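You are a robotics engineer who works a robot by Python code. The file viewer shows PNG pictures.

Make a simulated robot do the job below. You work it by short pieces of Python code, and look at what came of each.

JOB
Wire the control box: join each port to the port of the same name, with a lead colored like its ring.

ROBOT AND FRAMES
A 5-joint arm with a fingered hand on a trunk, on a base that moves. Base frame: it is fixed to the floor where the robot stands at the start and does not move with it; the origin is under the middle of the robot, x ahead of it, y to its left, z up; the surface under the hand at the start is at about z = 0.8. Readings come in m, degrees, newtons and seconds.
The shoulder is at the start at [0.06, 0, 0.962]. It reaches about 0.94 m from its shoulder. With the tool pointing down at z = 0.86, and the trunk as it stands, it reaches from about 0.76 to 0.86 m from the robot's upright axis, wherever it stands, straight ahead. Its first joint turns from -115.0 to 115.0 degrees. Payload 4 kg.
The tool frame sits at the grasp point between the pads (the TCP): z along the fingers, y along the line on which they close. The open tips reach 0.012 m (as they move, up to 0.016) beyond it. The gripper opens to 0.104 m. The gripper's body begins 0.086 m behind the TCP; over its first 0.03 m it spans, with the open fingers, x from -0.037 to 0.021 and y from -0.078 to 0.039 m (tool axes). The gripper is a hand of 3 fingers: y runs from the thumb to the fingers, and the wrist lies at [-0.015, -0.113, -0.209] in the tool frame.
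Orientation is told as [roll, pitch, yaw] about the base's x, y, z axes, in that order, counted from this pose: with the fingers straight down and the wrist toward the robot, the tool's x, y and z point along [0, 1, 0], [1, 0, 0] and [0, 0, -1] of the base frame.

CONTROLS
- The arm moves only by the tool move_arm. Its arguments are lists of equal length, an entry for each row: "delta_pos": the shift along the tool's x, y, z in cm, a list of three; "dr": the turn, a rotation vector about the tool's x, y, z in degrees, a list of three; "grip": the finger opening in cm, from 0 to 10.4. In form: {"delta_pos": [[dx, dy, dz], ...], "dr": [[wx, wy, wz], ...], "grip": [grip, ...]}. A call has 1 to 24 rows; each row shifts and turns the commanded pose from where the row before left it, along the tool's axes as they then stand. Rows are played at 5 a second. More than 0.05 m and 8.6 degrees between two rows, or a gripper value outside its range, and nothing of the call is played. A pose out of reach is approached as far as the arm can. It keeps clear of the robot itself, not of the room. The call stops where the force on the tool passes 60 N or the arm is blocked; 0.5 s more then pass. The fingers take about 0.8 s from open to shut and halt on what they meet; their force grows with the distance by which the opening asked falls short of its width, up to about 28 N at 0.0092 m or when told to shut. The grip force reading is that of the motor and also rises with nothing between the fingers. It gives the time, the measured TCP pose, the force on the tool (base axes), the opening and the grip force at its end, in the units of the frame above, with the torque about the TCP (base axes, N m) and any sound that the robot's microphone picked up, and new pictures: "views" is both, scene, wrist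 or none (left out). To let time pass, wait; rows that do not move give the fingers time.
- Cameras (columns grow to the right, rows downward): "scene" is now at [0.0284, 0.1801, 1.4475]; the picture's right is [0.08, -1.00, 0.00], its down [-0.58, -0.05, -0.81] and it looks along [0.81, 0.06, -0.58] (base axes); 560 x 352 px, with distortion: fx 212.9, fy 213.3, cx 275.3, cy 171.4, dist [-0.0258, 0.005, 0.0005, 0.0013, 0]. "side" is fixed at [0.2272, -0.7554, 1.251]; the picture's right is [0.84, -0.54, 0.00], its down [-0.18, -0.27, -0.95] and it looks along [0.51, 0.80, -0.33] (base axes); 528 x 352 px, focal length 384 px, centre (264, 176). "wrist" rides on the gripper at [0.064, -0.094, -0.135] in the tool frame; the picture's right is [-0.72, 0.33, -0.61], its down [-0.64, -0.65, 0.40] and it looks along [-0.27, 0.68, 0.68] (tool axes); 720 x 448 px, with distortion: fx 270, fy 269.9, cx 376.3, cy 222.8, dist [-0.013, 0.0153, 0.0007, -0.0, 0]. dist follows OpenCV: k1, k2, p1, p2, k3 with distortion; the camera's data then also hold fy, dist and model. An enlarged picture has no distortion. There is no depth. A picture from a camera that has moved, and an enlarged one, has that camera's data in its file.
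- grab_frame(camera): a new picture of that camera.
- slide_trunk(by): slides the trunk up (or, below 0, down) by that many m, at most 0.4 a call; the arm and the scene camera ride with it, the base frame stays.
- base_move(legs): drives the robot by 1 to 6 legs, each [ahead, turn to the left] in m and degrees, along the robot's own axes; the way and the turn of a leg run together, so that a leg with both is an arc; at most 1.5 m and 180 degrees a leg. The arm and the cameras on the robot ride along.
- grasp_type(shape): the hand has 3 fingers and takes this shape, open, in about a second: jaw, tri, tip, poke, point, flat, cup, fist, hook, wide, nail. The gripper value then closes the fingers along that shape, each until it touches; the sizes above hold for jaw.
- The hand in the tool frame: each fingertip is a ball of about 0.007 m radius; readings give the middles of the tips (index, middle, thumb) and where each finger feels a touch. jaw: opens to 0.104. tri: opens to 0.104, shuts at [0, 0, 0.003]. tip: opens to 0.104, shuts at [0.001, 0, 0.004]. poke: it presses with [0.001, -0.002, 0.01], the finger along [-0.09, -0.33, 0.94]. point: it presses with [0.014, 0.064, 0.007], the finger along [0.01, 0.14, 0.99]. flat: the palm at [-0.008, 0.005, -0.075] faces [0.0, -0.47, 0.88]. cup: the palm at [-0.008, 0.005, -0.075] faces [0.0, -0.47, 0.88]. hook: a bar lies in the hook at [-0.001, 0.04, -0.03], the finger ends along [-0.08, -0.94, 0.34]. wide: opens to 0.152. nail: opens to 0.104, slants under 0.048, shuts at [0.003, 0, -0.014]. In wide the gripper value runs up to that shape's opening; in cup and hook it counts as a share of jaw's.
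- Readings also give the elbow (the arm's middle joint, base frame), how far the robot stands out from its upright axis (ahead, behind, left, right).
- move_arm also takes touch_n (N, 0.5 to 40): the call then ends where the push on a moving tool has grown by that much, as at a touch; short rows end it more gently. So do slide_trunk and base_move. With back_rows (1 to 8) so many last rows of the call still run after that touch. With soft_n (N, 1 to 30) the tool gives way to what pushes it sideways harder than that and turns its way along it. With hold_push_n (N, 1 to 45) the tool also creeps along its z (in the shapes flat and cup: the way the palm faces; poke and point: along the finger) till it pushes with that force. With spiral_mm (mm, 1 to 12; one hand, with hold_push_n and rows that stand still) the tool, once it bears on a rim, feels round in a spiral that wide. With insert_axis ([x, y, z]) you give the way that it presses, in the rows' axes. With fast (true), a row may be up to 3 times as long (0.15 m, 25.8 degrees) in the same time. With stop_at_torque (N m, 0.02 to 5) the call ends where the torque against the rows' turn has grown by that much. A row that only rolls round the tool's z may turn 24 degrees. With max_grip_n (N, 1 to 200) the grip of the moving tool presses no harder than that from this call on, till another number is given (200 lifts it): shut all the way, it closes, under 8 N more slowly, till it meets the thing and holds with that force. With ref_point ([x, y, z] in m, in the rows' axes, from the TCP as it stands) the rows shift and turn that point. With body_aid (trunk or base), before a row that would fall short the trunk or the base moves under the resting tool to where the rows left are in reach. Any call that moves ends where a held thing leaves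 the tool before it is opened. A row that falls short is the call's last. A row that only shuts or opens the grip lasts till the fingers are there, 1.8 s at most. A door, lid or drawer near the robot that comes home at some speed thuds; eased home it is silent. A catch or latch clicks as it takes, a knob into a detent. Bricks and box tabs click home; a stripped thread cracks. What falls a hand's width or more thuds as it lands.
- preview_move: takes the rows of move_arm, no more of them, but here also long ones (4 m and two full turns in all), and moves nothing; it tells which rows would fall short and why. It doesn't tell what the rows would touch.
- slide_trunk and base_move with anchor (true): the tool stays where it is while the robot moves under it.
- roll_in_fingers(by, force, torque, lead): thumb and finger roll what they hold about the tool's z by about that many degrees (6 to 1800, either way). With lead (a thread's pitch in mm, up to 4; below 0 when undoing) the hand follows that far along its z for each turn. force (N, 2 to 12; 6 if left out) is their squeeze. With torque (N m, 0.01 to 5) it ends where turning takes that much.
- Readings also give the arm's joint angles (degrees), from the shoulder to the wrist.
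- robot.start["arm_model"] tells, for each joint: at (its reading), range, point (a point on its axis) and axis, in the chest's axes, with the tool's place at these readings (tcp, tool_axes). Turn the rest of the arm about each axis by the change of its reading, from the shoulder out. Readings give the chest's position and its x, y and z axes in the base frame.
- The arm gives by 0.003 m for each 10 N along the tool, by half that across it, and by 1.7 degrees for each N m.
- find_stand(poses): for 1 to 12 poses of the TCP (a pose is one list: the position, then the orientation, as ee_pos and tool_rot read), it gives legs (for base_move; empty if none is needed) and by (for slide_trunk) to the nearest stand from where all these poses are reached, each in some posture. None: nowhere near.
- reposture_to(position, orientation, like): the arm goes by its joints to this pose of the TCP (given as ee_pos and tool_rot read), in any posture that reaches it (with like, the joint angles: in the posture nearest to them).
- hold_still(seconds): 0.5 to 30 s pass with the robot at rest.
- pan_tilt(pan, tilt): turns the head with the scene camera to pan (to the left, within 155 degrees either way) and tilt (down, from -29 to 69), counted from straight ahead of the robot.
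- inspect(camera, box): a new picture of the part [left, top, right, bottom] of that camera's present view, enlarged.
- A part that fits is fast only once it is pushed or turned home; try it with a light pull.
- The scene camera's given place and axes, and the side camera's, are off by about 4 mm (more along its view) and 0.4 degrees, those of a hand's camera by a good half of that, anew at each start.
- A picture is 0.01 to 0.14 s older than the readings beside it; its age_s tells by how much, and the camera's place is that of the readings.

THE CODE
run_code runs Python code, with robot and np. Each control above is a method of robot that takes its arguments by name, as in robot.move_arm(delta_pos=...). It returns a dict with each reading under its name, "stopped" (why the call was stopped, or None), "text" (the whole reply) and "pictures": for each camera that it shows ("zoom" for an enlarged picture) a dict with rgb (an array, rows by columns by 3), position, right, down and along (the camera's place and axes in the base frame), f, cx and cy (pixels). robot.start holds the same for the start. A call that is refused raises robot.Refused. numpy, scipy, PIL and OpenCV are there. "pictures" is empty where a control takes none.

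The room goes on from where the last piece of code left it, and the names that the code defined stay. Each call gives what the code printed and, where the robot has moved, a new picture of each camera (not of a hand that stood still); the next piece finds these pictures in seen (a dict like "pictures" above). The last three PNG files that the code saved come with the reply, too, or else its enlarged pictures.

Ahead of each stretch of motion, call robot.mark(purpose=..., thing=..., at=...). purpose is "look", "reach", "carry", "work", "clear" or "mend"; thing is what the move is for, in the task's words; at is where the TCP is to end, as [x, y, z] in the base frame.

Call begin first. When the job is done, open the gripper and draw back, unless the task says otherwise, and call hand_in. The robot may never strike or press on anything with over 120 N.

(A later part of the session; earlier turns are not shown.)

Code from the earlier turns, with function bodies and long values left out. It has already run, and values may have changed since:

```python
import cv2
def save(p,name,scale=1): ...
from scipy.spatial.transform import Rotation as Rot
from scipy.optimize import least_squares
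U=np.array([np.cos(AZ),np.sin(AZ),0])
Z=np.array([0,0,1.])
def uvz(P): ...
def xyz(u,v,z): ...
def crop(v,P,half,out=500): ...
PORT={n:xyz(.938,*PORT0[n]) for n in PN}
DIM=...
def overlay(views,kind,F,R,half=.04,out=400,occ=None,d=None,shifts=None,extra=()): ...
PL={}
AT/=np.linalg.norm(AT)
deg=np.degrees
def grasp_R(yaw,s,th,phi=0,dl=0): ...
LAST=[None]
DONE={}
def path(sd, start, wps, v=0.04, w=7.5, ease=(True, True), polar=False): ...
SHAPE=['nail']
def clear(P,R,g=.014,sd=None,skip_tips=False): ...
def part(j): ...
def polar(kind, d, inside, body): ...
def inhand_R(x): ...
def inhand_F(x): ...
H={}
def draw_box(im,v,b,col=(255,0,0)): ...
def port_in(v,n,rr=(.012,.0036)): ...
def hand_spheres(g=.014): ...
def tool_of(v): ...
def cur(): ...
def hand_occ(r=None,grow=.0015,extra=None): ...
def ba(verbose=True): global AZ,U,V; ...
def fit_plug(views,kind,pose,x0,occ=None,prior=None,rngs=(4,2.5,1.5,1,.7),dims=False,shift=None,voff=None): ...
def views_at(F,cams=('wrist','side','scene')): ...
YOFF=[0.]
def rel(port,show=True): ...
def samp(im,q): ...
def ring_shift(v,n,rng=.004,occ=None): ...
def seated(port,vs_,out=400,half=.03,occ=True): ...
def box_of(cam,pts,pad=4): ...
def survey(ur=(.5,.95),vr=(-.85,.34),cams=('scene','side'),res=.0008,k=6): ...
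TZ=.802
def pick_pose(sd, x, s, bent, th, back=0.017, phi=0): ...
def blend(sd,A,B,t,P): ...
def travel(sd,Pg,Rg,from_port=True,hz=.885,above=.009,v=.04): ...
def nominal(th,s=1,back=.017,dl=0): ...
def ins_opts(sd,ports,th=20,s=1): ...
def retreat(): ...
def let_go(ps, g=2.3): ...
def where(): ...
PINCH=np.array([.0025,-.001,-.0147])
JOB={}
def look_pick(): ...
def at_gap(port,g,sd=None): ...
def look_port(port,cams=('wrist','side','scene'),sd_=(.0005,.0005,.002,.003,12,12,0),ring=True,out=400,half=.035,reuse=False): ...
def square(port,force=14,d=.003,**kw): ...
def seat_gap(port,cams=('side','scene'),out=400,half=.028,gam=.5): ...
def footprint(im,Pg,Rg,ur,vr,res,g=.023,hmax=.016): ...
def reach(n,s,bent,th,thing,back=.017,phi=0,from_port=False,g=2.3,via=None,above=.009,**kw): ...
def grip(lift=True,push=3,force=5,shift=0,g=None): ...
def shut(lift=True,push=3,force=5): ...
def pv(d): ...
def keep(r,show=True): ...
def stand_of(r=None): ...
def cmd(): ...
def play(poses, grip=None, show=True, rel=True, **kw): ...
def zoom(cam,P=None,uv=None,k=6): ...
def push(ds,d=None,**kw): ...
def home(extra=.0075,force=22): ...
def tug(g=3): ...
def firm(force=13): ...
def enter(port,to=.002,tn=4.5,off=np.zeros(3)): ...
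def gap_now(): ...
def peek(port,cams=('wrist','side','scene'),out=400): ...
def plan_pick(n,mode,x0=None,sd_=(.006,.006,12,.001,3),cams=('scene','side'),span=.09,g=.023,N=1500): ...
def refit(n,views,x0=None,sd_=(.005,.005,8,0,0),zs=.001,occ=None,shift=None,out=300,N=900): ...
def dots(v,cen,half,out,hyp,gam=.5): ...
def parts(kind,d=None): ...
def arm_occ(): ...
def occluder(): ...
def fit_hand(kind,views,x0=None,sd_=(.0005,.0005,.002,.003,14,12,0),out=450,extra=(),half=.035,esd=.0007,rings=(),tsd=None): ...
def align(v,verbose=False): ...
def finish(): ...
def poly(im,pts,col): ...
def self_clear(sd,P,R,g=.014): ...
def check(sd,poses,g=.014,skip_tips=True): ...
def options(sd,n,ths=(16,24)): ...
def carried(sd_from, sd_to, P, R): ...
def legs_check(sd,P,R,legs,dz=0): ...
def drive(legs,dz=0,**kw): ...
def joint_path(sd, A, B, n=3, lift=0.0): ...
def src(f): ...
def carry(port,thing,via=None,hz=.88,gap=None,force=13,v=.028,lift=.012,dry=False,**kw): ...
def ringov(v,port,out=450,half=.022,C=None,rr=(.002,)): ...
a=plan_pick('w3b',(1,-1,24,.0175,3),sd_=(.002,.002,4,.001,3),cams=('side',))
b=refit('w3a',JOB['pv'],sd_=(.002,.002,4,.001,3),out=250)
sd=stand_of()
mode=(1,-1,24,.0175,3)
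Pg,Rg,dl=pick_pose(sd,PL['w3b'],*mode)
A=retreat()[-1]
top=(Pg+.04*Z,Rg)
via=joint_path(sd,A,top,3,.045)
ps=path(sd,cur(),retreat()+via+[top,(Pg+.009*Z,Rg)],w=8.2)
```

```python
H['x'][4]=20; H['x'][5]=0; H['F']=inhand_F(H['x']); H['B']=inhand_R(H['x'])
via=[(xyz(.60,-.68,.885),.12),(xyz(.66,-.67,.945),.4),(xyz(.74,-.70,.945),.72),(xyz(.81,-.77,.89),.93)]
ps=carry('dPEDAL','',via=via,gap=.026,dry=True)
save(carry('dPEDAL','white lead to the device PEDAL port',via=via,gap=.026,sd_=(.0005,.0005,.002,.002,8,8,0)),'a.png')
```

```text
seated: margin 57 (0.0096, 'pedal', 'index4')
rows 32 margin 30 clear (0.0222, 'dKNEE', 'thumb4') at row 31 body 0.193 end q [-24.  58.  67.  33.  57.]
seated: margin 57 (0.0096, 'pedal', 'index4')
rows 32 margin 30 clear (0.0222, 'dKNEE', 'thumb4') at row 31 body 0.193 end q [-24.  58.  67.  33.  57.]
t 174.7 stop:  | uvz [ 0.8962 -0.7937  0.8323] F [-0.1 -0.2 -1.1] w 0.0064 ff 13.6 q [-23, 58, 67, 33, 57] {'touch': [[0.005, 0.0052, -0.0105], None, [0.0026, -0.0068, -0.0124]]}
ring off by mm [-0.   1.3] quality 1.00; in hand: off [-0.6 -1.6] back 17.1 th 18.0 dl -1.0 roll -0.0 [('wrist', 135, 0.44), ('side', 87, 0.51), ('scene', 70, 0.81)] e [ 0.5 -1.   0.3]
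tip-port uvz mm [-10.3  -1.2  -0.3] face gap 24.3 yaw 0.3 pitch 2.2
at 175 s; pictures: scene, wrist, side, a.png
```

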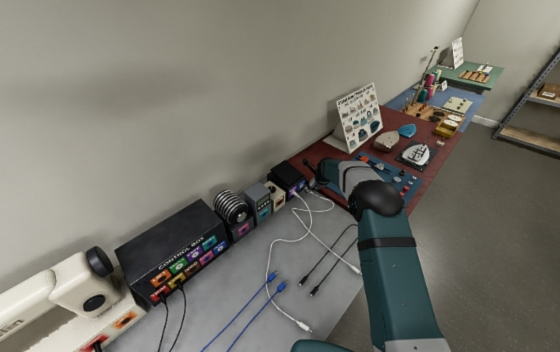

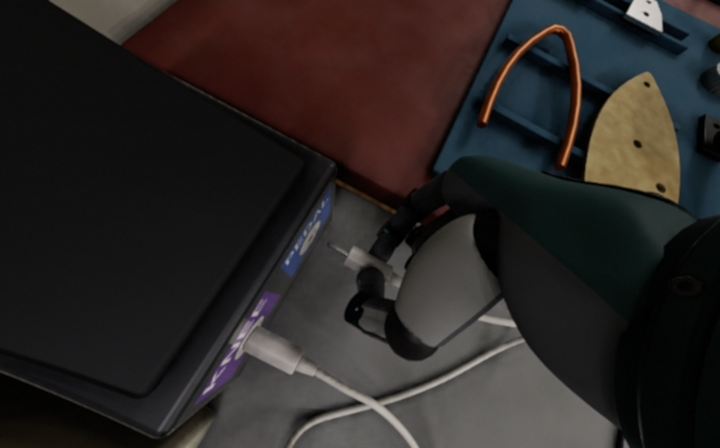

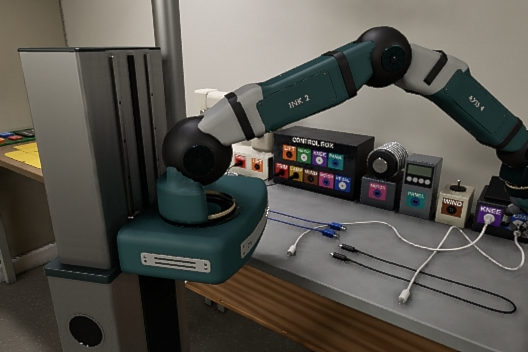

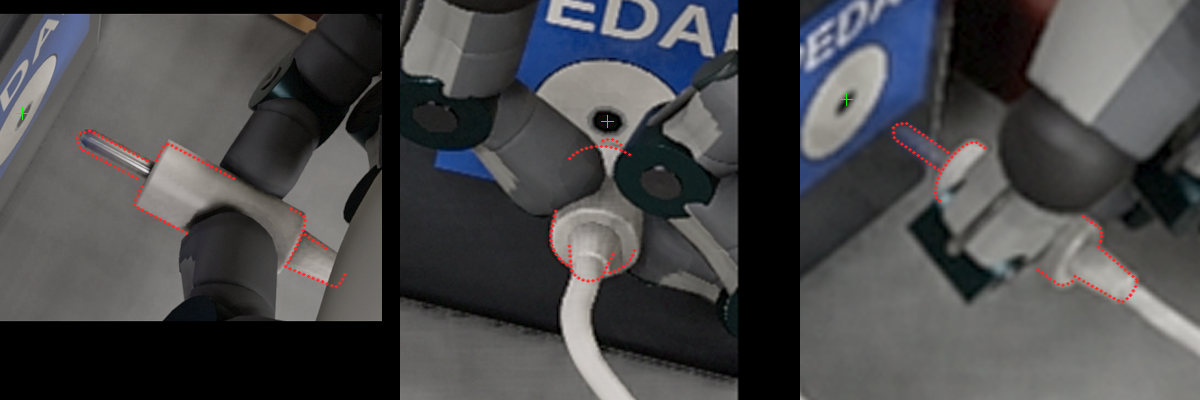

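```python
r=enter('dPEDAL'); save(peek('dPEDAL'),'a.png')
```

```text
t 177.3 stop: stopped in row 11: the force on the tool changed by as much as was ask | uvz [ 0.9126 -0.7909  0.8338] F [-0.6  0.   0.8] w 0.0064 ff 12.7 q [-24, 62, 58, 41, 58] {'touch': [[0.0054, 0.0053, -0.0116], None, [0.003, -0.0073, -0.0117]]}
gap by the hand 7.4 mm [[0.004, 0.0089, -0.0146], [-0.0087, -0.0017, -0.0584], [0.004, -0.0123, -0.0146]]
at 177 s; pictures: scene, wrist, side, a.png
```

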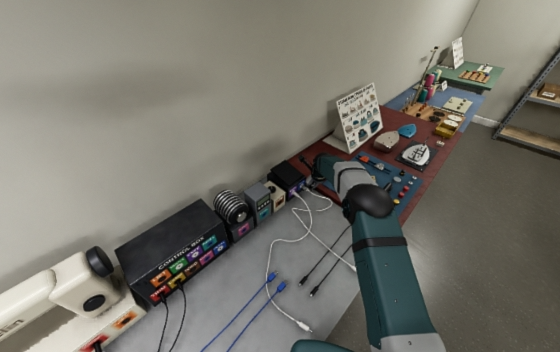

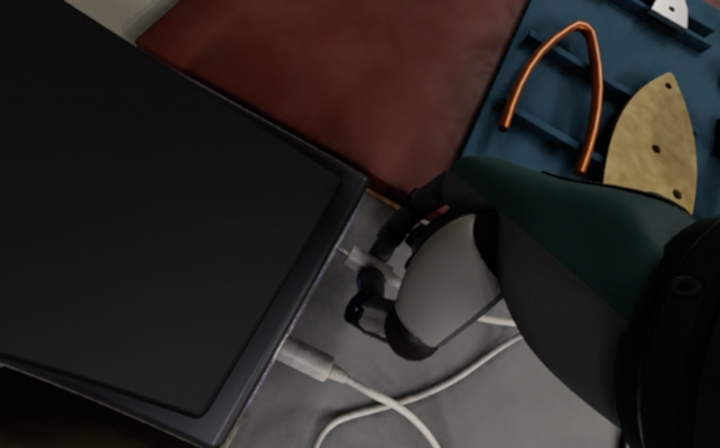

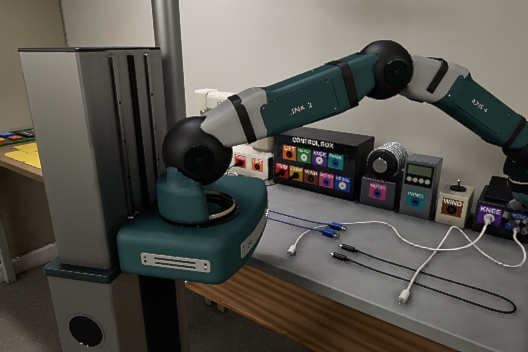

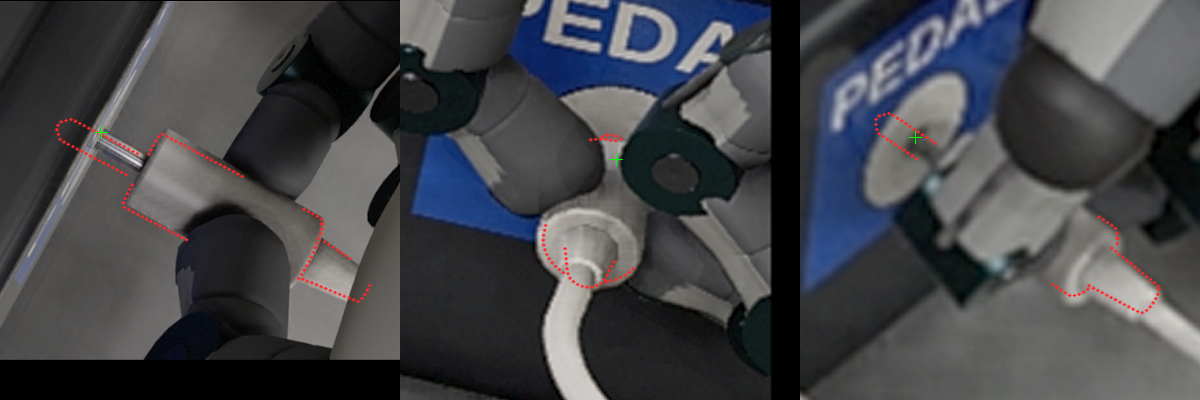

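```python
save(finish(),'a.png')
save(plan_pick('w3a',(1,-1,24,.0175,3),sd_=(.003,.003,5,.001,3),cams=('side',)),'b.png')
```

```text
t 179.4 stop:  | uvz [ 0.9231 -0.7912  0.8335] F [-14.9  -0.3   1.4] w 0.0058 ff 22.4 q [-25, 65, 53, 44, 59] {'touch': [[0.0041, 0.005, -0.0109], None, [0.0028, -0.007, -0.0117]], 'heard': 'snap'}
  err mm [-4.4  0.2 -0.1] deg [ 0.26  0.11 -0.09]
gap by the hand -3.1 mm [[0.0028, 0.0094, -0.014], [-0.0087, -0.0017, -0.0584], [0.002, -0.0125, -0.0149]]
pull 4.5 N ff 3.0 None None moved 3.4
w3a [  0.5472  -0.6482 178.9284   0.802   -0.6938] [('side', 150, 0.57)] moved [-0.1 -1.4]
w3a s+1 bent-1 [th16 dl19 mg17 body0.19] [th24 dl11 mg28 body0.19]
at 181 s; pictures: scene, wrist, side, a.png, b.png
```

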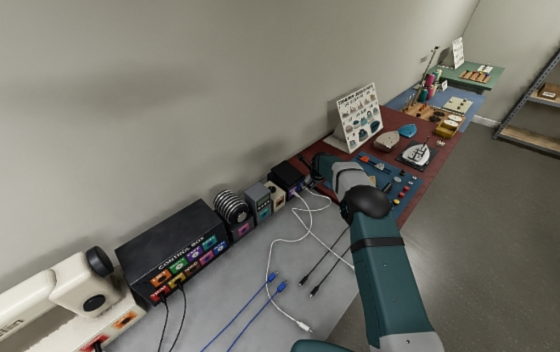

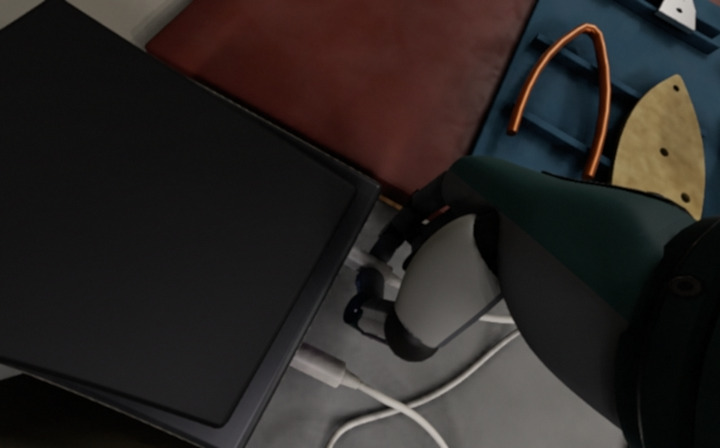

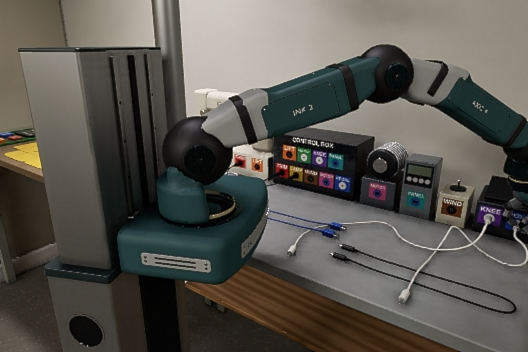

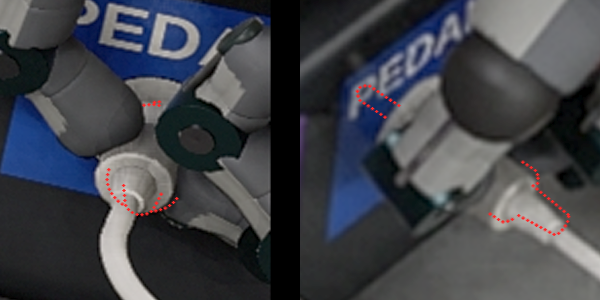

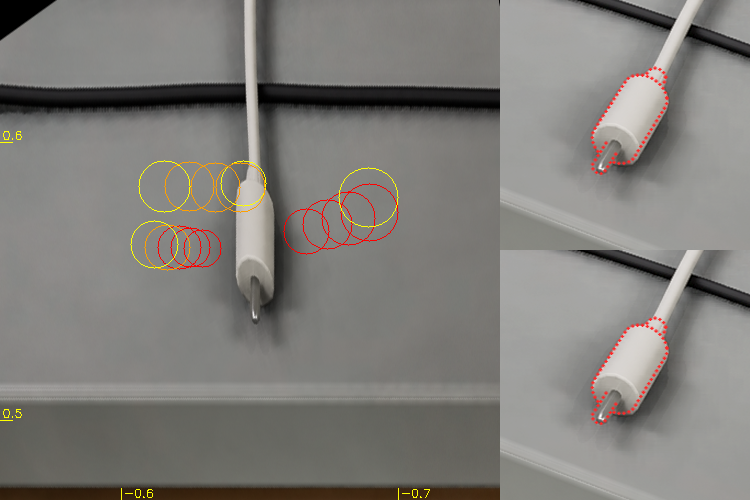

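```python
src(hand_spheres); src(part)
D0=dict(DONE)
def blue_pose(port,th,s=1,back=.017,pinch=None,gap=0,phi=0):
    R=grasp_R(0,s,th,phi); R=Rot.from_euler('z',0).as_matrix()@R
    G=PORT[port]-(back+gap)*U; return G-R@(PINCH if pinch is None else pinch),R
for n in ('cPEDAL','cWIND','cNEEDLE','cLIFT'): DONE[n]='x'
for shp,pin in (('nail',PINCH.copy()),('tip',np.array([.0005,0,.003]))):
    SHAPE[0]=shp
    for th in (25,35,50,60):
        P,R=blue_pose('cMOTOR',th,pinch=pin); a=uvz(R@AT); print(shp,th,'az %.0f'%deg(np.arctan2(a[1],a[0])),clear(P,R,.012,None,True),clear(P,R,.025,None,True))
SHAPE[0]='nail'; DONE.clear(); DONE.update(D0); print(DONE)
```

```text
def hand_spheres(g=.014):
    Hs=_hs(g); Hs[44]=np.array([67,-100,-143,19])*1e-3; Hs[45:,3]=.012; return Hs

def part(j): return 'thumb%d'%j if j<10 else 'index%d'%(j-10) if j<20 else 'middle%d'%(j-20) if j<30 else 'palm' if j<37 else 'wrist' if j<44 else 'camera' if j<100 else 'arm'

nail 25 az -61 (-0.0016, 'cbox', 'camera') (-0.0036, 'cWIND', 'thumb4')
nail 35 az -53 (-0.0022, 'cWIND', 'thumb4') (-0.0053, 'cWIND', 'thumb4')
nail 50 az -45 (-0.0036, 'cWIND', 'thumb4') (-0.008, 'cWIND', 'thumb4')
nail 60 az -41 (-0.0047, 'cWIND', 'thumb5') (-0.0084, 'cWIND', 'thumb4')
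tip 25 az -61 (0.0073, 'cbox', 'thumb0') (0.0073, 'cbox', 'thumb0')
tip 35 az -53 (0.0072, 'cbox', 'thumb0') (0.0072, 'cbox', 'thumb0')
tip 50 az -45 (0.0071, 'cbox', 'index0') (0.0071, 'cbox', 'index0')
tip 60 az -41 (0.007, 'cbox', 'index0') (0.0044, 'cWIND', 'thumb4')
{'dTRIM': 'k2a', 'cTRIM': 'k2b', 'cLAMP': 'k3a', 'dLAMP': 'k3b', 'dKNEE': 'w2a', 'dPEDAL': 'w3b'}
at 181 s; pictures: none, as the robot has not moved
```

```python
PL['w3a'][0]+=.002
def reach_far(n,s,bent,th,thing,back=.0175,phi=3,lift=.045,nv=3,**kw):
    sd=stand_of(); Pg,Rg,dl=pick_pose(sd,PL[n],s,bent,th,back,phi); via=joint_path(sd,retreat()[-1],(Pg+.04*Z,Rg),nv,lift)
    return reach(n,s,bent,th,thing,back=back,phi=phi,from_port=True,via=via,w=8.2,**kw)
save(reach_far('w3a',1,-1,24,'other end of the white PEDAL lead'),'a.png')
```

```text
rows 29 margin 31 clear (0.0108, 'dPEDAL', 'middle3') at row 0 body 0.189 end q [ -15.   50.   97.   73. -141.]
t 187.8 stop:  | uvz [ 0.5631 -0.6487  0.8035] F [0.5 0.1 0.9] w 0.0233 ff 0.1 q [-16, 50, 97, 74, -141] {}
w3a [  0.5487  -0.6481 178.6368   0.802   -3.1861] [('wrist', 146, 0.85)] moved [-0.5  0.1]
to go mm [-0.5 -0.2 -9.2] dl 10 turn 0.3
at 188 s; pictures: scene, wrist, side, a.png
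```

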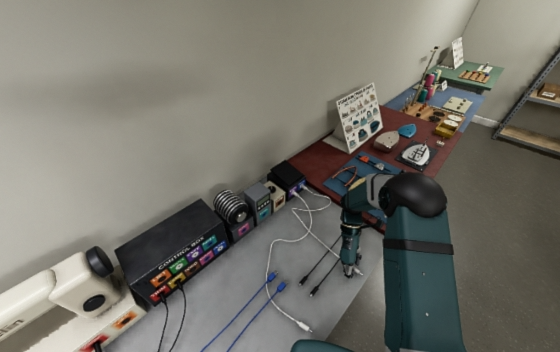

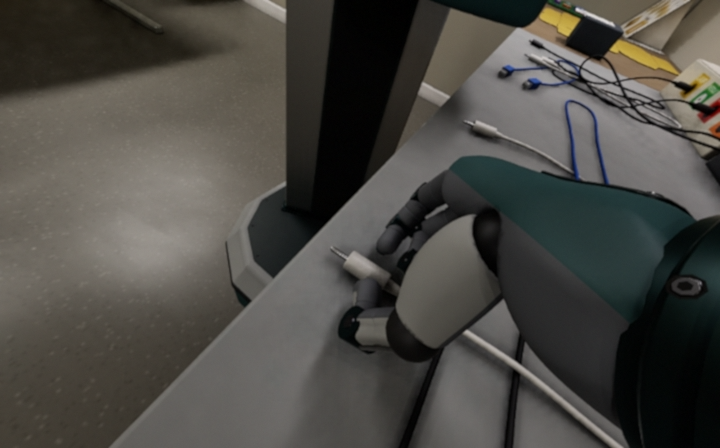

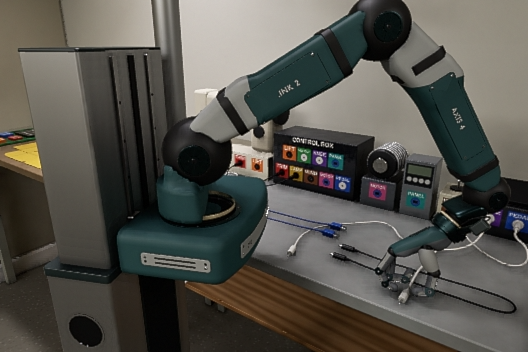

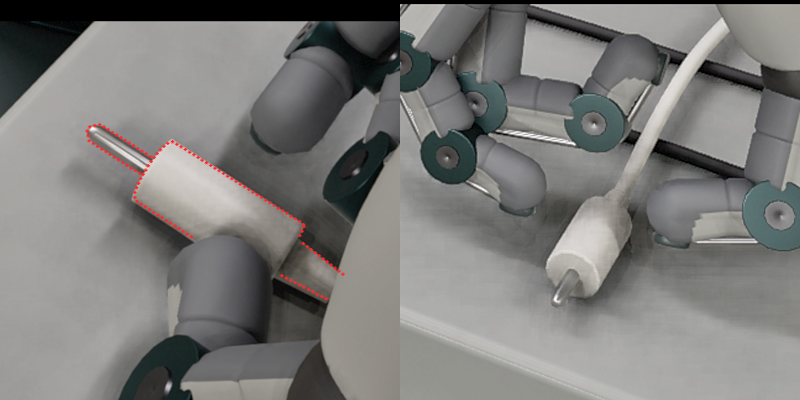

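```python
save(grip(push=4),'a.png')
vs,ims=survey(ur=(.5,.95),vr=(-.85,-.1),cams=('scene','side'),res=.0009); save(np.hstack(ims),'b.png')
```

```text
down: stopped in row 6: th tips z [0.8082 0.8103] off [-0.3 -0.4  0.6] [[-0.0031, 0.022, -0.0075], None, None]
t 191.3 stop:  | uvz [ 0.5629 -0.6488  0.7942] F [ 1.7 -0.4  3.4] w 0.0089 ff 4.8 q [-16, 51, 97, 73, -141] {'touch': [[0.0023, 0.0086, -0.0111], None, [0.0028, -0.0072, -0.014]]}
lift: w 0.0085 ff 5.4 None [[0.0039, 0.0095, -0.0143], [-0.0092, -0.0034, -0.0563], [0.0025, -0.0129, -0.016]]
in hand: off [-0.2  0.2] back 16.3 th 26.3 dl 5.3 roll -0.0 [('wrist', 146, 0.62)] e [ 0. -0. -0.]
at 192 s; pictures: scene, wrist, side, a.png, b.png
```

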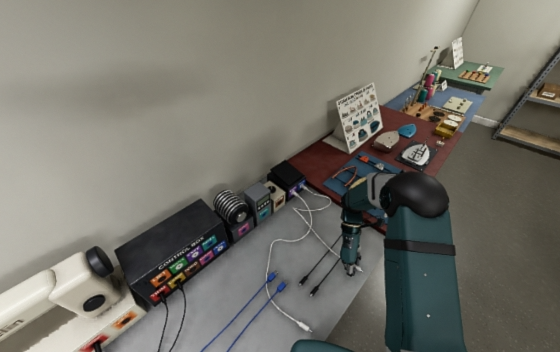

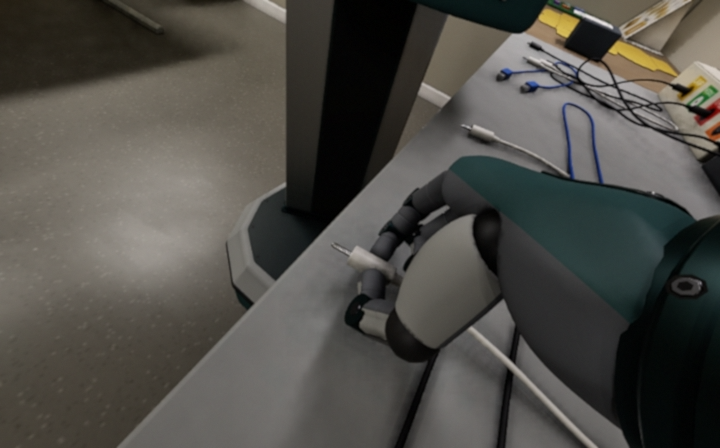

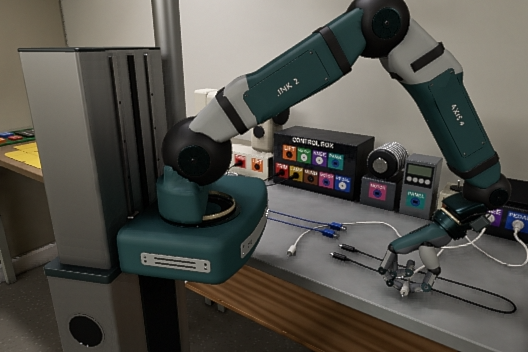

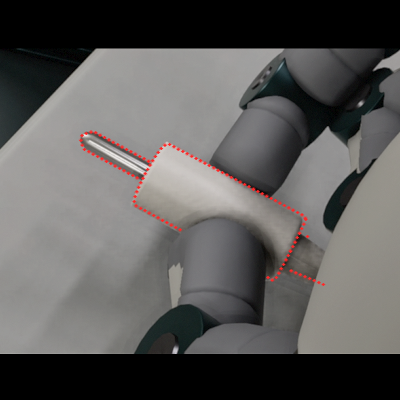

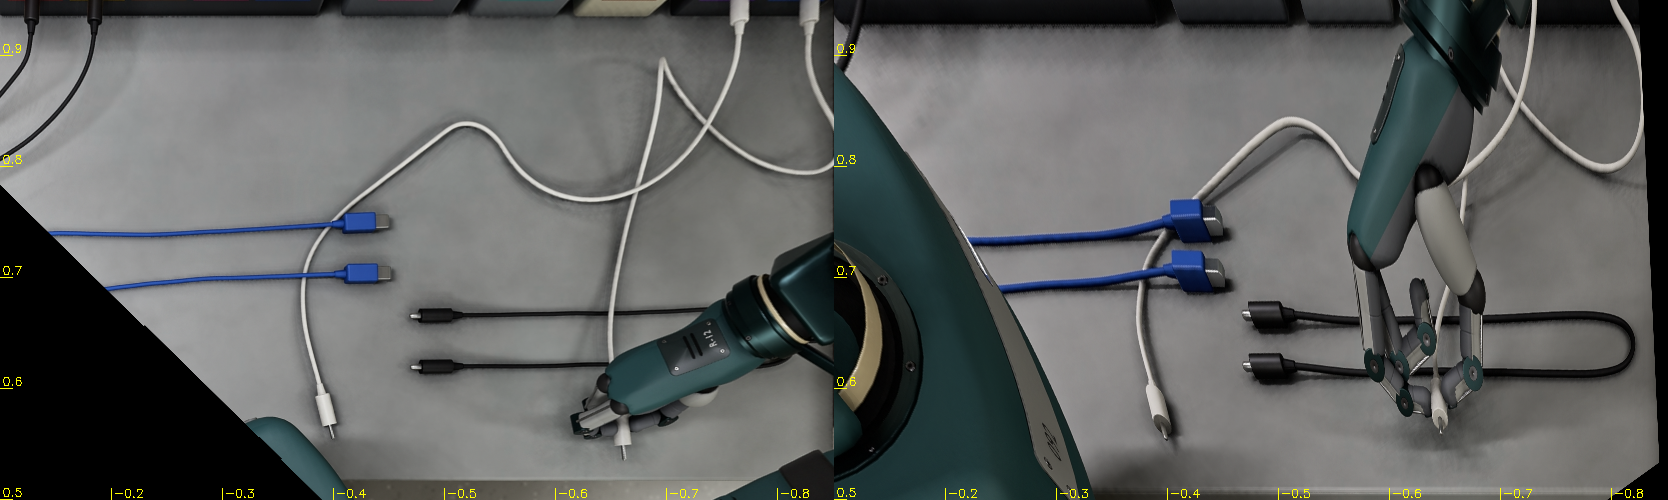

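```python
H['x'][4]=19; H['x'][5]=0; H['F']=inhand_F(H['x']); H['B']=inhand_R(H['x'])
via=[(xyz(.60,-.63,.875),.12),(xyz(.66,-.57,.92),.38),(xyz(.73,-.48,.92),.66),(xyz(.80,-.39,.885),.9)]
save(carry('cPEDAL','white lead to the control box PEDAL port',via=via,gap=.026,sd_=(.0005,.0005,.002,.002,8,8,0)),'a.png')
```

```text
seated: margin 42 (0.0084, 'cbox', 'index4')
rows 33 margin 24 clear (0.0278, 'table', 'index4') at row 32 body 0.112 end q [-63.  36. 110.  18.  98.]
t 199.8 stop:  | uvz [ 0.8966 -0.3421  0.8332] F [-0.4  0.4 -0.2] w 0.0059 ff 6.3 q [-63, 36, 110, 18, 98] {'touch': [[0.0027, 0.0038, -0.0115], None, [0.0026, -0.0081, -0.013]]}
ring off by mm [ 0.  -0.6] quality 1.00; in hand: off [-1.1 -2.7] back 15.9 th 21.6 dl -4.5 roll -0.0 [('wrist', 123, 0.59), ('side', 53, 0.34), ('scene', 69, 0.48)] e [-0.2  0.5 -0.7]
tip-port uvz mm [-12.4   4.8  -4. ] face gap 26.4 yaw 5.4 pitch 0.5
at 200 s; pictures: scene, wrist, side, a.png
```

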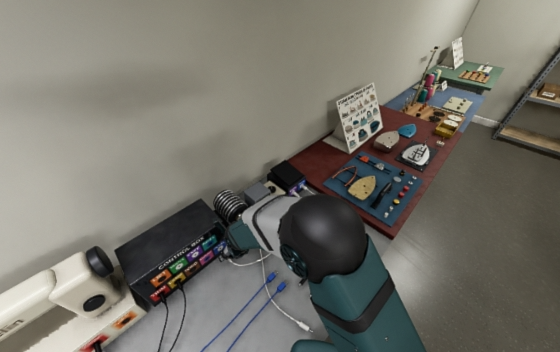

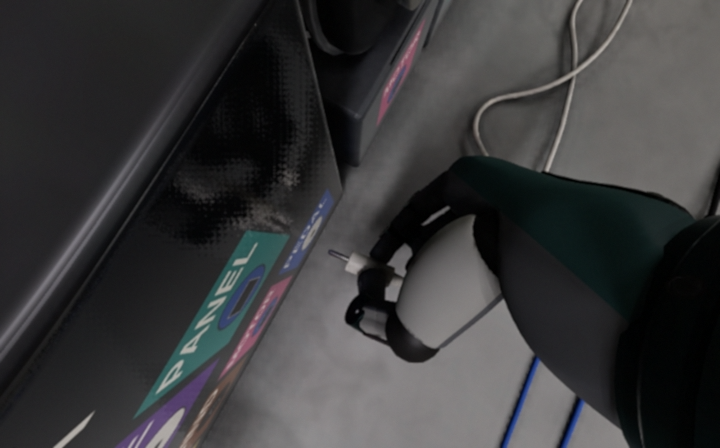

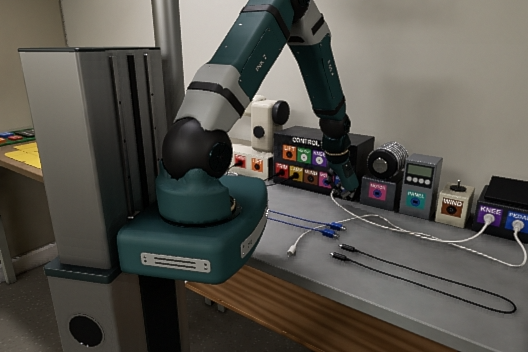

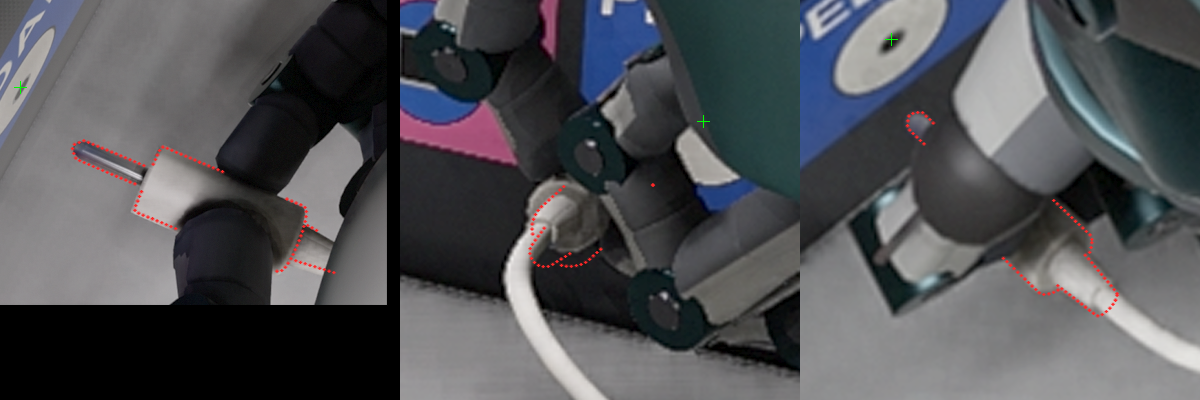

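```python
print(DIM,parts('w'),parts('k'),parts('b'))
def show_crops(views,cen=None,half=.028,out=500,gam=.6):
    P,R=cur(); cen=P+R@(H['F']-.012*H['B'][:,0]) if cen is None else cen; JOB['cr']=[]; ims=[]
    for v in views:
        c=crop(v,cen,half*v.f/((cen-v.c)@v.R[:,2]),out); c.name=v.name; JOB['cr'].append(c); im=np.clip((c.rgb/255.)**gam*255,0,255).astype(np.uint8).copy()
        for x in range(0,out,50):
            cv2.line(im,(x,0),(x,6),(255,255,0)); cv2.line(im,(0,x),(6,x),(255,255,0))
        ims.append(im)
    return np.hstack(ims)
save(show_crops(JOB['views'],half=.033),'a.png')
```

```text
[ 0.0095, -0.0003, -0.0007],
       [ 0.0095, -0.0002, -0.0008],
       [ 0.0095, -0.    , -0.0008],
       [ 0.0095,  0.0002, -0.0008],
       [ 0.0095,  0.0003, -0.0007],
       [ 0.0095,  0.0005, -0.0007],
       [ 0.0095,  0.0006, -0.0006],
       [ 0.0095,  0.0007, -0.0005],
       [ 0.0095,  0.0007, -0.0003],
       [ 0.0095,  0.0008, -0.0002]]), array([[-0.0277,  0.0034,  0.    ],
       [-0.0277,  0.0033,  0.0007],
       [-0.0277,  0.0031,  0.0013],
       [-0.0277,  0.0028,  0.0019],
       [-0.0277,  0.0024,  0.0024],
       [-0.0277,  0.0019,  0.0028],
       [-0.0277,  0.0013,  0.0031],
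       [-0.0277,  0.0007,  0.0033],
       [-0.0277,  0.    ,  0.0034],
       [-0.0277, -0.0007,  0.0033],
       [-0.0277, -0.0013,  0.0031],
       [-0.0277, -0.0019,  0.0028],
       [-0.0277, -0.0024,  0.0024],
       [-0.0277, -0.0028,  0.0019],
       [-0.0277, -0.0031,  0.0013],
       [-0.0277, -0.0033,  0.0007],
       [-0.0277, -0.0034,  0.    ],
       [-0.0277, -0.0033, -0.0007],
       [-0.0277, -0.0031, -0.0013],
       [-0.0277, -0.0028, -0.0019],
       [-0.0277, -0.0024, -0.0024],
       [-0.0277, -0.0019, -0.0028],
       [-0.0277, -0.0013, -0.0031],
       [-0.0277, -0.0007, -0.0033],
       [-0.0277, -0.    , -0.0034],
       [-0.0277,  0.0007, -0.0033],
       [-0.0277,  0.0013, -0.0031],
       [-0.0277,  0.0019, -0.0028],
       [-0.0277,  0.0024, -0.0024],
       [-0.0277,  0.0028, -0.0019],
       [-0.0277,  0.0031, -0.0013],
       [-0.0277,  0.0033, -0.0007],
       [-0.0382,  0.0024,  0.    ],
       [-0.0382,  0.0024,  0.0005],
       [-0.0382,  0.0022,  0.0009],
       [-0.0382,  0.002 ,  0.0013],
       [-0.0382,  0.0017,  0.0017],
       [-0.0382,  0.0013,  0.002 ],
       [-0.0382,  0.0009,  0.0022],
       [-0.0382,  0.0005,  0.0024],
       [-0.0382,  0.    ,  0.0024],
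       [-0.0382, -0.0005,  0.0024],
       [-0.0382, -0.0009,  0.0022],
       [-0.0382, -0.0013,  0.002 ],
       [-0.0382, -0.0017,  0.0017],
       [-0.0382, -0.002 ,  0.0013],
       [-0.0382, -0.0022,  0.0009],
       [-0.0382, -0.0024,  0.0005],
       [-0.0382, -0.0024,  0.    ],
       [-0.0382, -0.0024, -0.0005],
       [-0.0382, -0.0022, -0.0009],
       [-0.0382, -0.002 , -0.0013],
       [-0.0382, -0.0017, -0.0017],
       [-0.0382, -0.0013, -0.002 ],
       [-0.0382, -0.0009, -0.0022],
       [-0.0382, -0.0005, -0.0024],
       [-0.0382, -0.    , -0.0024],
       [-0.0382,  0.0005, -0.0024],
       [-0.0382,  0.0009, -0.0022],
       [-0.0382,  0.0013, -0.002 ],
       [-0.0382,  0.0017, -0.0017],
       [-0.0382,  0.002 , -0.0013],
       [-0.0382,  0.0022, -0.0009],
       [-0.0382,  0.0024, -0.0005]])] [array([[ 0.    ,  0.0072,  0.0059],
       [ 0.    ,  0.0071,  0.0063],
       [ 0.    ,  0.0067,  0.0064],
       [ 0.    ,  0.0072, -0.0059],
       [ 0.    ,  0.0071, -0.0063],
       [ 0.    ,  0.0067, -0.0064],
       [ 0.    , -0.0072,  0.0059],
       [ 0.    , -0.0071,  0.0063],
       [ 0.    , -0.0067,  0.0064],
       [ 0.    , -0.0072, -0.0059],
       [ 0.    , -0.0071, -0.0063],
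       [ 0.    , -0.0067, -0.0064],
       [-0.0006,  0.0078,  0.0059],
       [-0.0006,  0.0075,  0.0067],
       [-0.0006,  0.0067,  0.007 ],
       [-0.0006,  0.0078, -0.0059],
       [-0.0006,  0.0075, -0.0067],
       [-0.0006,  0.0067, -0.007 ],
       [-0.0006, -0.0078,  0.0059],
       [-0.0006, -0.0075,  0.0067],
       [-0.0006, -0.0067,  0.007 ],
       [-0.0006, -0.0078, -0.0059],
       [-0.0006, -0.0075, -0.0067],
       [-0.0006, -0.0067, -0.007 ],
       [-0.0269,  0.0078,  0.0059],
       [-0.0269,  0.0075,  0.0067],
       [-0.0269,  0.0067,  0.007 ],
       [-0.0269,  0.0078, -0.0059],
       [-0.0269,  0.0075, -0.0067],
       [-0.0269,  0.0067, -0.007 ],
       [-0.0269, -0.0078,  0.0059],
       [-0.0269, -0.0075,  0.0067],
       [-0.0269, -0.0067,  0.007 ],
       [-0.0269, -0.0078, -0.0059],
       [-0.0269, -0.0075, -0.0067],
       [-0.0269, -0.0067, -0.007 ],
       [-0.0275,  0.0072,  0.0059],
       [-0.0275,  0.0071,  0.0063],
       [-0.0275,  0.0067,  0.0064],
       [-0.0275,  0.0072, -0.0059],
       [-0.0275,  0.0071, -0.0063],
       [-0.0275,  0.0067, -0.0064],
       [-0.0275, -0.0072,  0.0059],
       [-0.0275, -0.0071,  0.0063],
       [-0.0275, -0.0067,  0.0064],
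       [-0.0275, -0.0072, -0.0059],
       [-0.0275, -0.0071, -0.0063],
       [-0.0275, -0.0067, -0.0064]]), array([[ 0.    ,  0.006 ,  0.0045],
       [ 0.    ,  0.0059,  0.0049],
       [ 0.    ,  0.0055,  0.005 ],
       [ 0.    ,  0.006 , -0.0045],
       [ 0.    ,  0.0059, -0.0049],
       [ 0.    ,  0.0055, -0.005 ],
       [ 0.    , -0.006 ,  0.0045],
       [ 0.    , -0.0059,  0.0049],
       [ 0.    , -0.0055,  0.005 ],
       [ 0.    , -0.006 , -0.0045],
       [ 0.    , -0.0059, -0.0049],
       [ 0.    , -0.0055, -0.005 ],
       [ 0.0115,  0.006 ,  0.0045],
       [ 0.0115,  0.0059,  0.0049],
       [ 0.0115,  0.0055,  0.005 ],
       [ 0.0115,  0.006 , -0.0045],
       [ 0.0115,  0.0059, -0.0049],
       [ 0.0115,  0.0055, -0.005 ],
       [ 0.0115, -0.006 ,  0.0045],
       [ 0.0115, -0.0059,  0.0049],
       [ 0.0115, -0.0055,  0.005 ],
       [ 0.0115, -0.006 , -0.0045],
       [ 0.0115, -0.0059, -0.0049],
       [ 0.0115, -0.0055, -0.005 ],
       [ 0.0145,  0.0033,  0.002 ],
       [ 0.0145,  0.0032,  0.0022],
       [ 0.0145,  0.003 ,  0.0023],
       [ 0.0145,  0.0033, -0.002 ],
       [ 0.0145,  0.0032, -0.0022],
       [ 0.0145,  0.003 , -0.0023],
       [ 0.0145, -0.0033,  0.002 ],
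       [ 0.0145, -0.0032,  0.0022],
       [ 0.0145, -0.003 ,  0.0023],
       [ 0.0145, -0.0033, -0.002 ],
       [ 0.0145, -0.0032, -0.0022],
       [ 0.0145, -0.003 , -0.0023]]), array([[-0.0275,  0.0034,  0.    ],
       [-0.0275,  0.0033,  0.0007],
       [-0.0275,  0.0031,  0.0013],
       [-0.0275,  0.0028,  0.0019],
       [-0.0275,  0.0024,  0.0024],
       [-0.0275,  0.0019,  0.0028],
       [-0.0275,  0.0013,  0.0031],
       [-0.0275,  0.0007,  0.0033],
       [-0.0275,  0.    ,  0.0034],
       [-0.0275, -0.0007,  0.0033],
       [-0.0275, -0.0013,  0.0031],
       [-0.0275, -0.0019,  0.0028],
       [-0.0275, -0.0024,  0.0024],
       [-0.0275, -0.0028,  0.0019],
       [-0.0275, -0.0031,  0.0013],
       [-0.0275, -0.0033,  0.0007],
       [-0.0275, -0.0034,  0.    ],
       [-0.0275, -0.0033, -0.0007],
       [-0.0275, -0.0031, -0.0013],
       [-0.0275, -0.0028, -0.0019],
       [-0.0275, -0.0024, -0.0024],
       [-0.0275, -0.0019, -0.0028],
       [-0.0275, -0.0013, -0.0031],
       [-0.0275, -0.0007, -0.0033],
       [-0.0275, -0.    , -0.0034],
       [-0.0275,  0.0007, -0.0033],
       [-0.0275,  0.0013, -0.0031],
       [-0.0275,  0.0019, -0.0028],
       [-0.0275,  0.0024, -0.0024],
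       [-0.0275,  0.0028, -0.0019],
       [-0.0275,  0.0031, -0.0013],
       [-0.0275,  0.0033, -0.0007],
       [-0.038 ,  0.0024,  0.    ],
       [-0.038 ,  0.0024,  0.0005],
       [-0.038 ,  0.0022,  0.0009],
       [-0.038 ,  0.002 ,  0.0013],
       [-0.038 ,  0.0017,  0.0017],
       [-0.038 ,  0.0013,  0.002 ],
       [-0.038 ,  0.0009,  0.0022],
       [-0.038 ,  0.0005,  0.0024],
       [-0.038 ,  0.    ,  0.0024],
       [-0.038 , -0.0005,  0.0024],
       [-0.038 , -0.0009,  0.0022],
       [-0.038 , -0.0013,  0.002 ],
       [-0.038 , -0.0017,  0.0017],
       [-0.038 , -0.002 ,  0.0013],
       [-0.038 , -0.0022,  0.0009],
       [-0.038 , -0.0024,  0.0005],
       [-0.038 , -0.0024,  0.    ],
       [-0.038 , -0.0024, -0.0005],
       [-0.038 , -0.0022, -0.0009],
       [-0.038 , -0.002 , -0.0013],
       [-0.038 , -0.0017, -0.0017],
       [-0.038 , -0.0013, -0.002 ],
       [-0.038 , -0.0009, -0.0022],
       [-0.038 , -0.0005, -0.0024],
       [-0.038 , -0.    , -0.0024],
       [-0.038 ,  0.0005, -0.0024],
       [-0.038 ,  0.0009, -0.0022],
       [-0.038 ,  0.0013, -0.002 ],
       [-0.038 ,  0.0017, -0.0017],
       [-0.038 ,  0.002 , -0.0013],
       [-0.038 ,  0.0022, -0.0009],
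       [-0.038 ,  0.0024, -0.0005]])]
at 200 s; pictures: a.png
```

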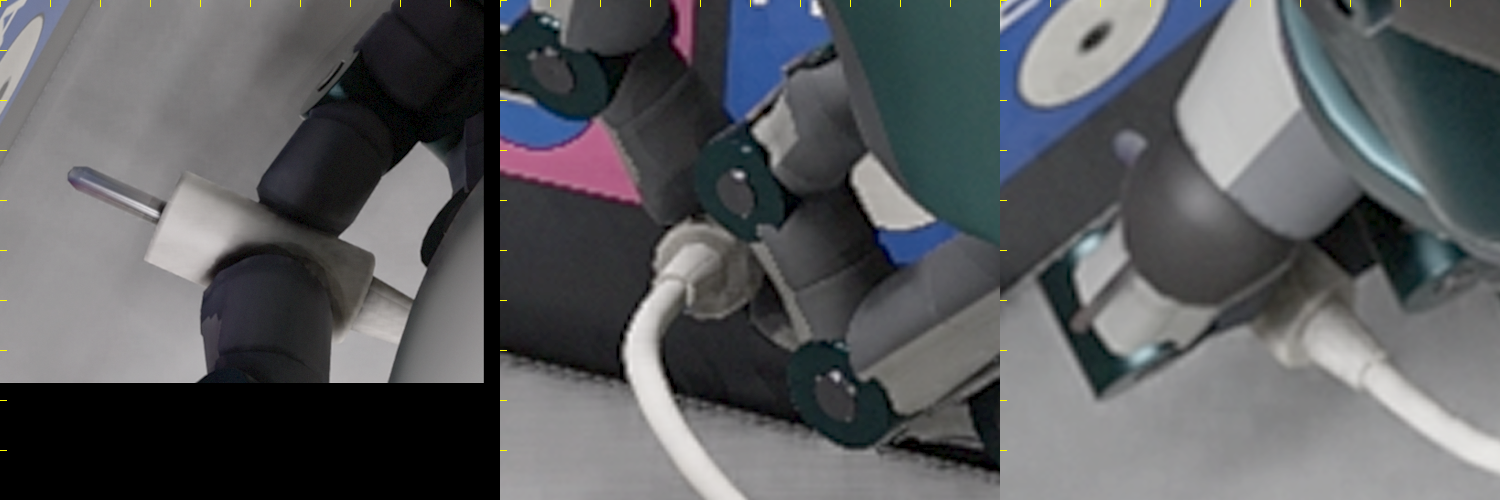

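```python
def fit_pts(pts,port=None,sg=(.00025,.0004,.0005),esd=.0006,half=.033):
    P,R=cur(); cr=JOB['cr']; x0=np.r_[H['x'],0,0,0]; ft=np.array(LAST[0]['fingertips']); mid=(ft[0]+ft[2])/2+[0,.0005+YOFF[0],0]; port=port or JOB.get('port'); rg=None
    if port and cr[0].name=='wrist' and -(cr[0].c-PORT[port])@U>.01 and np.linalg.norm(PORT[port]-P)<.08:
        v0=JOB['views'][0]; o=ring_shift(v0,port,occ=hand_occ())
        if o is not None and o[2]>.8 and np.linalg.norm(o[1])<3.2: rg=v0.proj(PORT[port])+o[0]
    def res(x):
        F=P+R@inhand_F(x); B=R@inhand_R(x); d=(x[:3]-mid)@inhand_R(x); r=[d[0]/1e-4,d[1]/.001,d[2]/.004,(x[6]-x0[6])/(10 if H['kind']=='b' else .01),*(x[7:10]/esd)]
        for i,s,uv in pts:
            v=cr[i]; s=np.array([s,0,0] if np.isscalar(s) else s)*1e-3; X=F+B@s+(0 if v.name=='wrist' else x[7:10]); r+=list((v.proj(X)-np.array(uv))/v.f*np.linalg.norm(X-v.c)/sg[['wrist','side','scene'].index(v.name)])
        if rg is not None: r+=list((v0.proj(PORT[port]-x[7:10])-rg)/v0.f*np.linalg.norm(PORT[port]-v0.c)/.00025)
        return np.array(r)
    s=least_squares(res,x0,x_scale=[1e-3]*4+[1]*3+[1e-3]*3); x=s.x
    H['x']=x[:7]; H['F']=inhand_F(x); H['B']=inhand_R(x); H['e']=x[7:10]
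    print('in hand: off',((x[:3]-mid)@H['B']*1e3).round(1)[1:],'back %.1f th %.1f dl %.1f roll %.1f'%(x[3]*1e3,*x[4:7]),'e',(uvz(H['e'])*1e3).round(1),'res',s.fun[7:].round(1))
    if port: rel(port)
    F,B=P+R@H['F'],R@H['B']; oc=hand_occ(grow=.0005)
    return np.hstack([overlay([v],H['kind'],F+(0 if v.name=='wrist' else H['e']),B,out=450,occ=oc,half=half,extra=[PORT[port]-(H['e'] if v.name=='wrist' else 0)] if port else []) for v in JOB['views']])
save(fit_pts([(0,14,(69,175)),(0,0,(166,217)),(0,-27.7,(356,299)),(1,-27.7,(203,269)),(1,-38.2,(174,291)),(2,14,(119,135)),(2,-38.2,(373,372))]),'a.png')
```

```text
in hand: off [-0.2 -2. ] back 16.2 th 25.0 dl -1.6 roll -0.0 e [-0.2  0.5  0.3] res [-1.  -0.4 -0.7 -0.3  1.4  0.6 -0.2  0.5 -0.1 -0.1  0.4  0.3  0.1 -0.3  0.3  0.4]
tip-port uvz mm [-12.5   5.   -4.1] face gap 26.4 yaw 5.2 pitch -3.9
at 200 s; pictures: a.png
```

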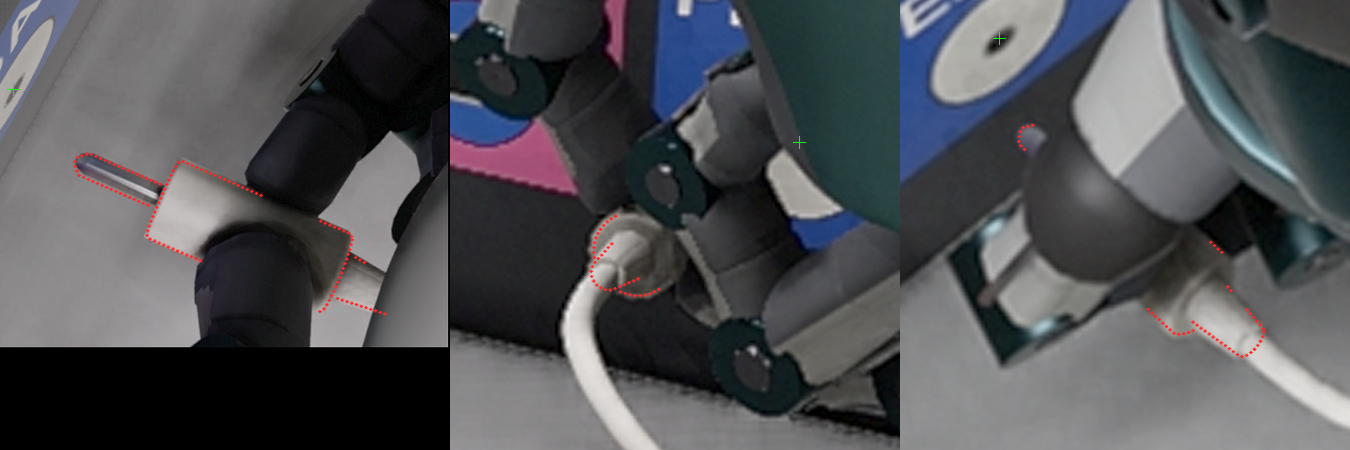

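```python
save(square('cPEDAL',force=13,d=.005),'a.png')
```

```text
rows 4 margin 35 clear (0.0279, 'table', 'middle6') at row 3 body 0.126 end q [-63.  36. 112.  13. 103.]
t 202.6 stop:  | uvz [ 0.9044 -0.3441  0.8355] F [-0.3 -0.7  0.2] w 0.0062 ff 6.8 q [-63, 36, 112, 13, 103] {'touch': [[0.003, 0.0046, -0.0103], None, [0.0015, -0.0075, -0.0128]]}
[[0.0031, 0.0091, -0.0128], [-0.0095, -0.0028, -0.0591], [0.0033, -0.0128, -0.016]]
ring off by mm [ 0.5 -0. ] quality 1.00; in hand: off [-1.3 -3.4] back 16.0 th 23.1 dl -6.4 roll -0.0 [('wrist', 120, 0.59), ('side', 67, 0.3), ('scene', 48, 0.54)] e [ 0.5  0.2 -0.8]
tip-port uvz mm [-5.2  1.2 -0.1] face gap 19.1 yaw 2.6 pitch 4.5
at 203 s; pictures: scene, wrist, side, a.png
```

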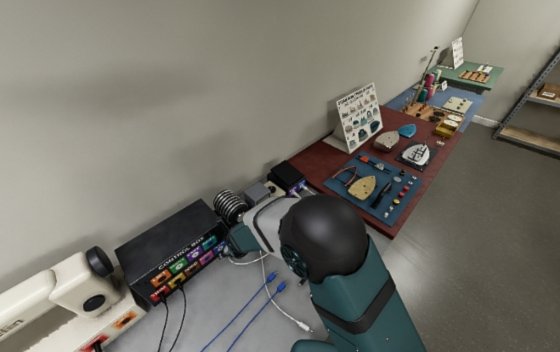

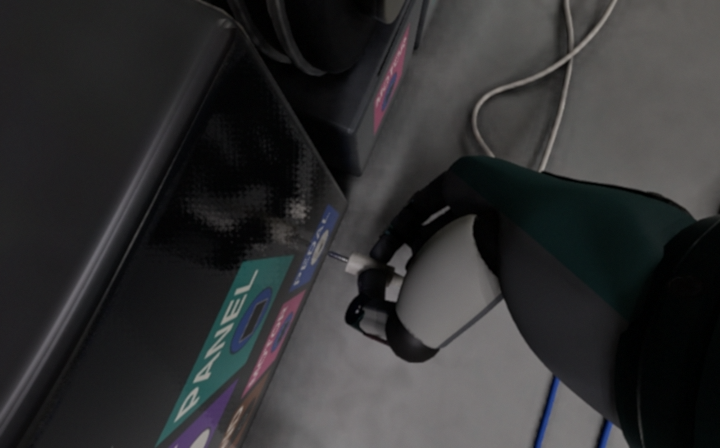

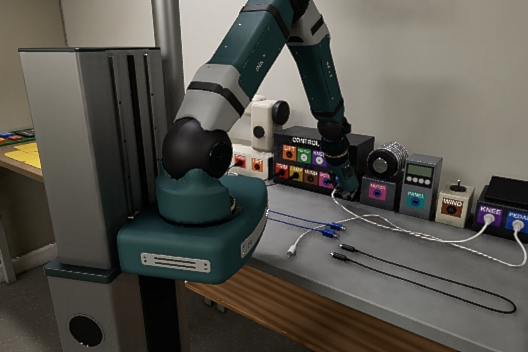

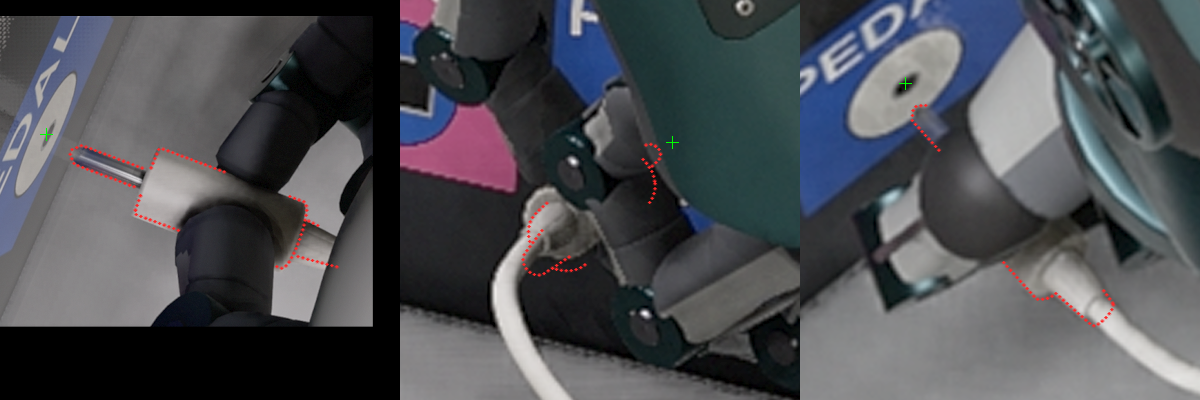

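```python
save(show_crops(JOB['views'],half=.033),'a.png')
```

```text
at 203 s; pictures: a.png
```

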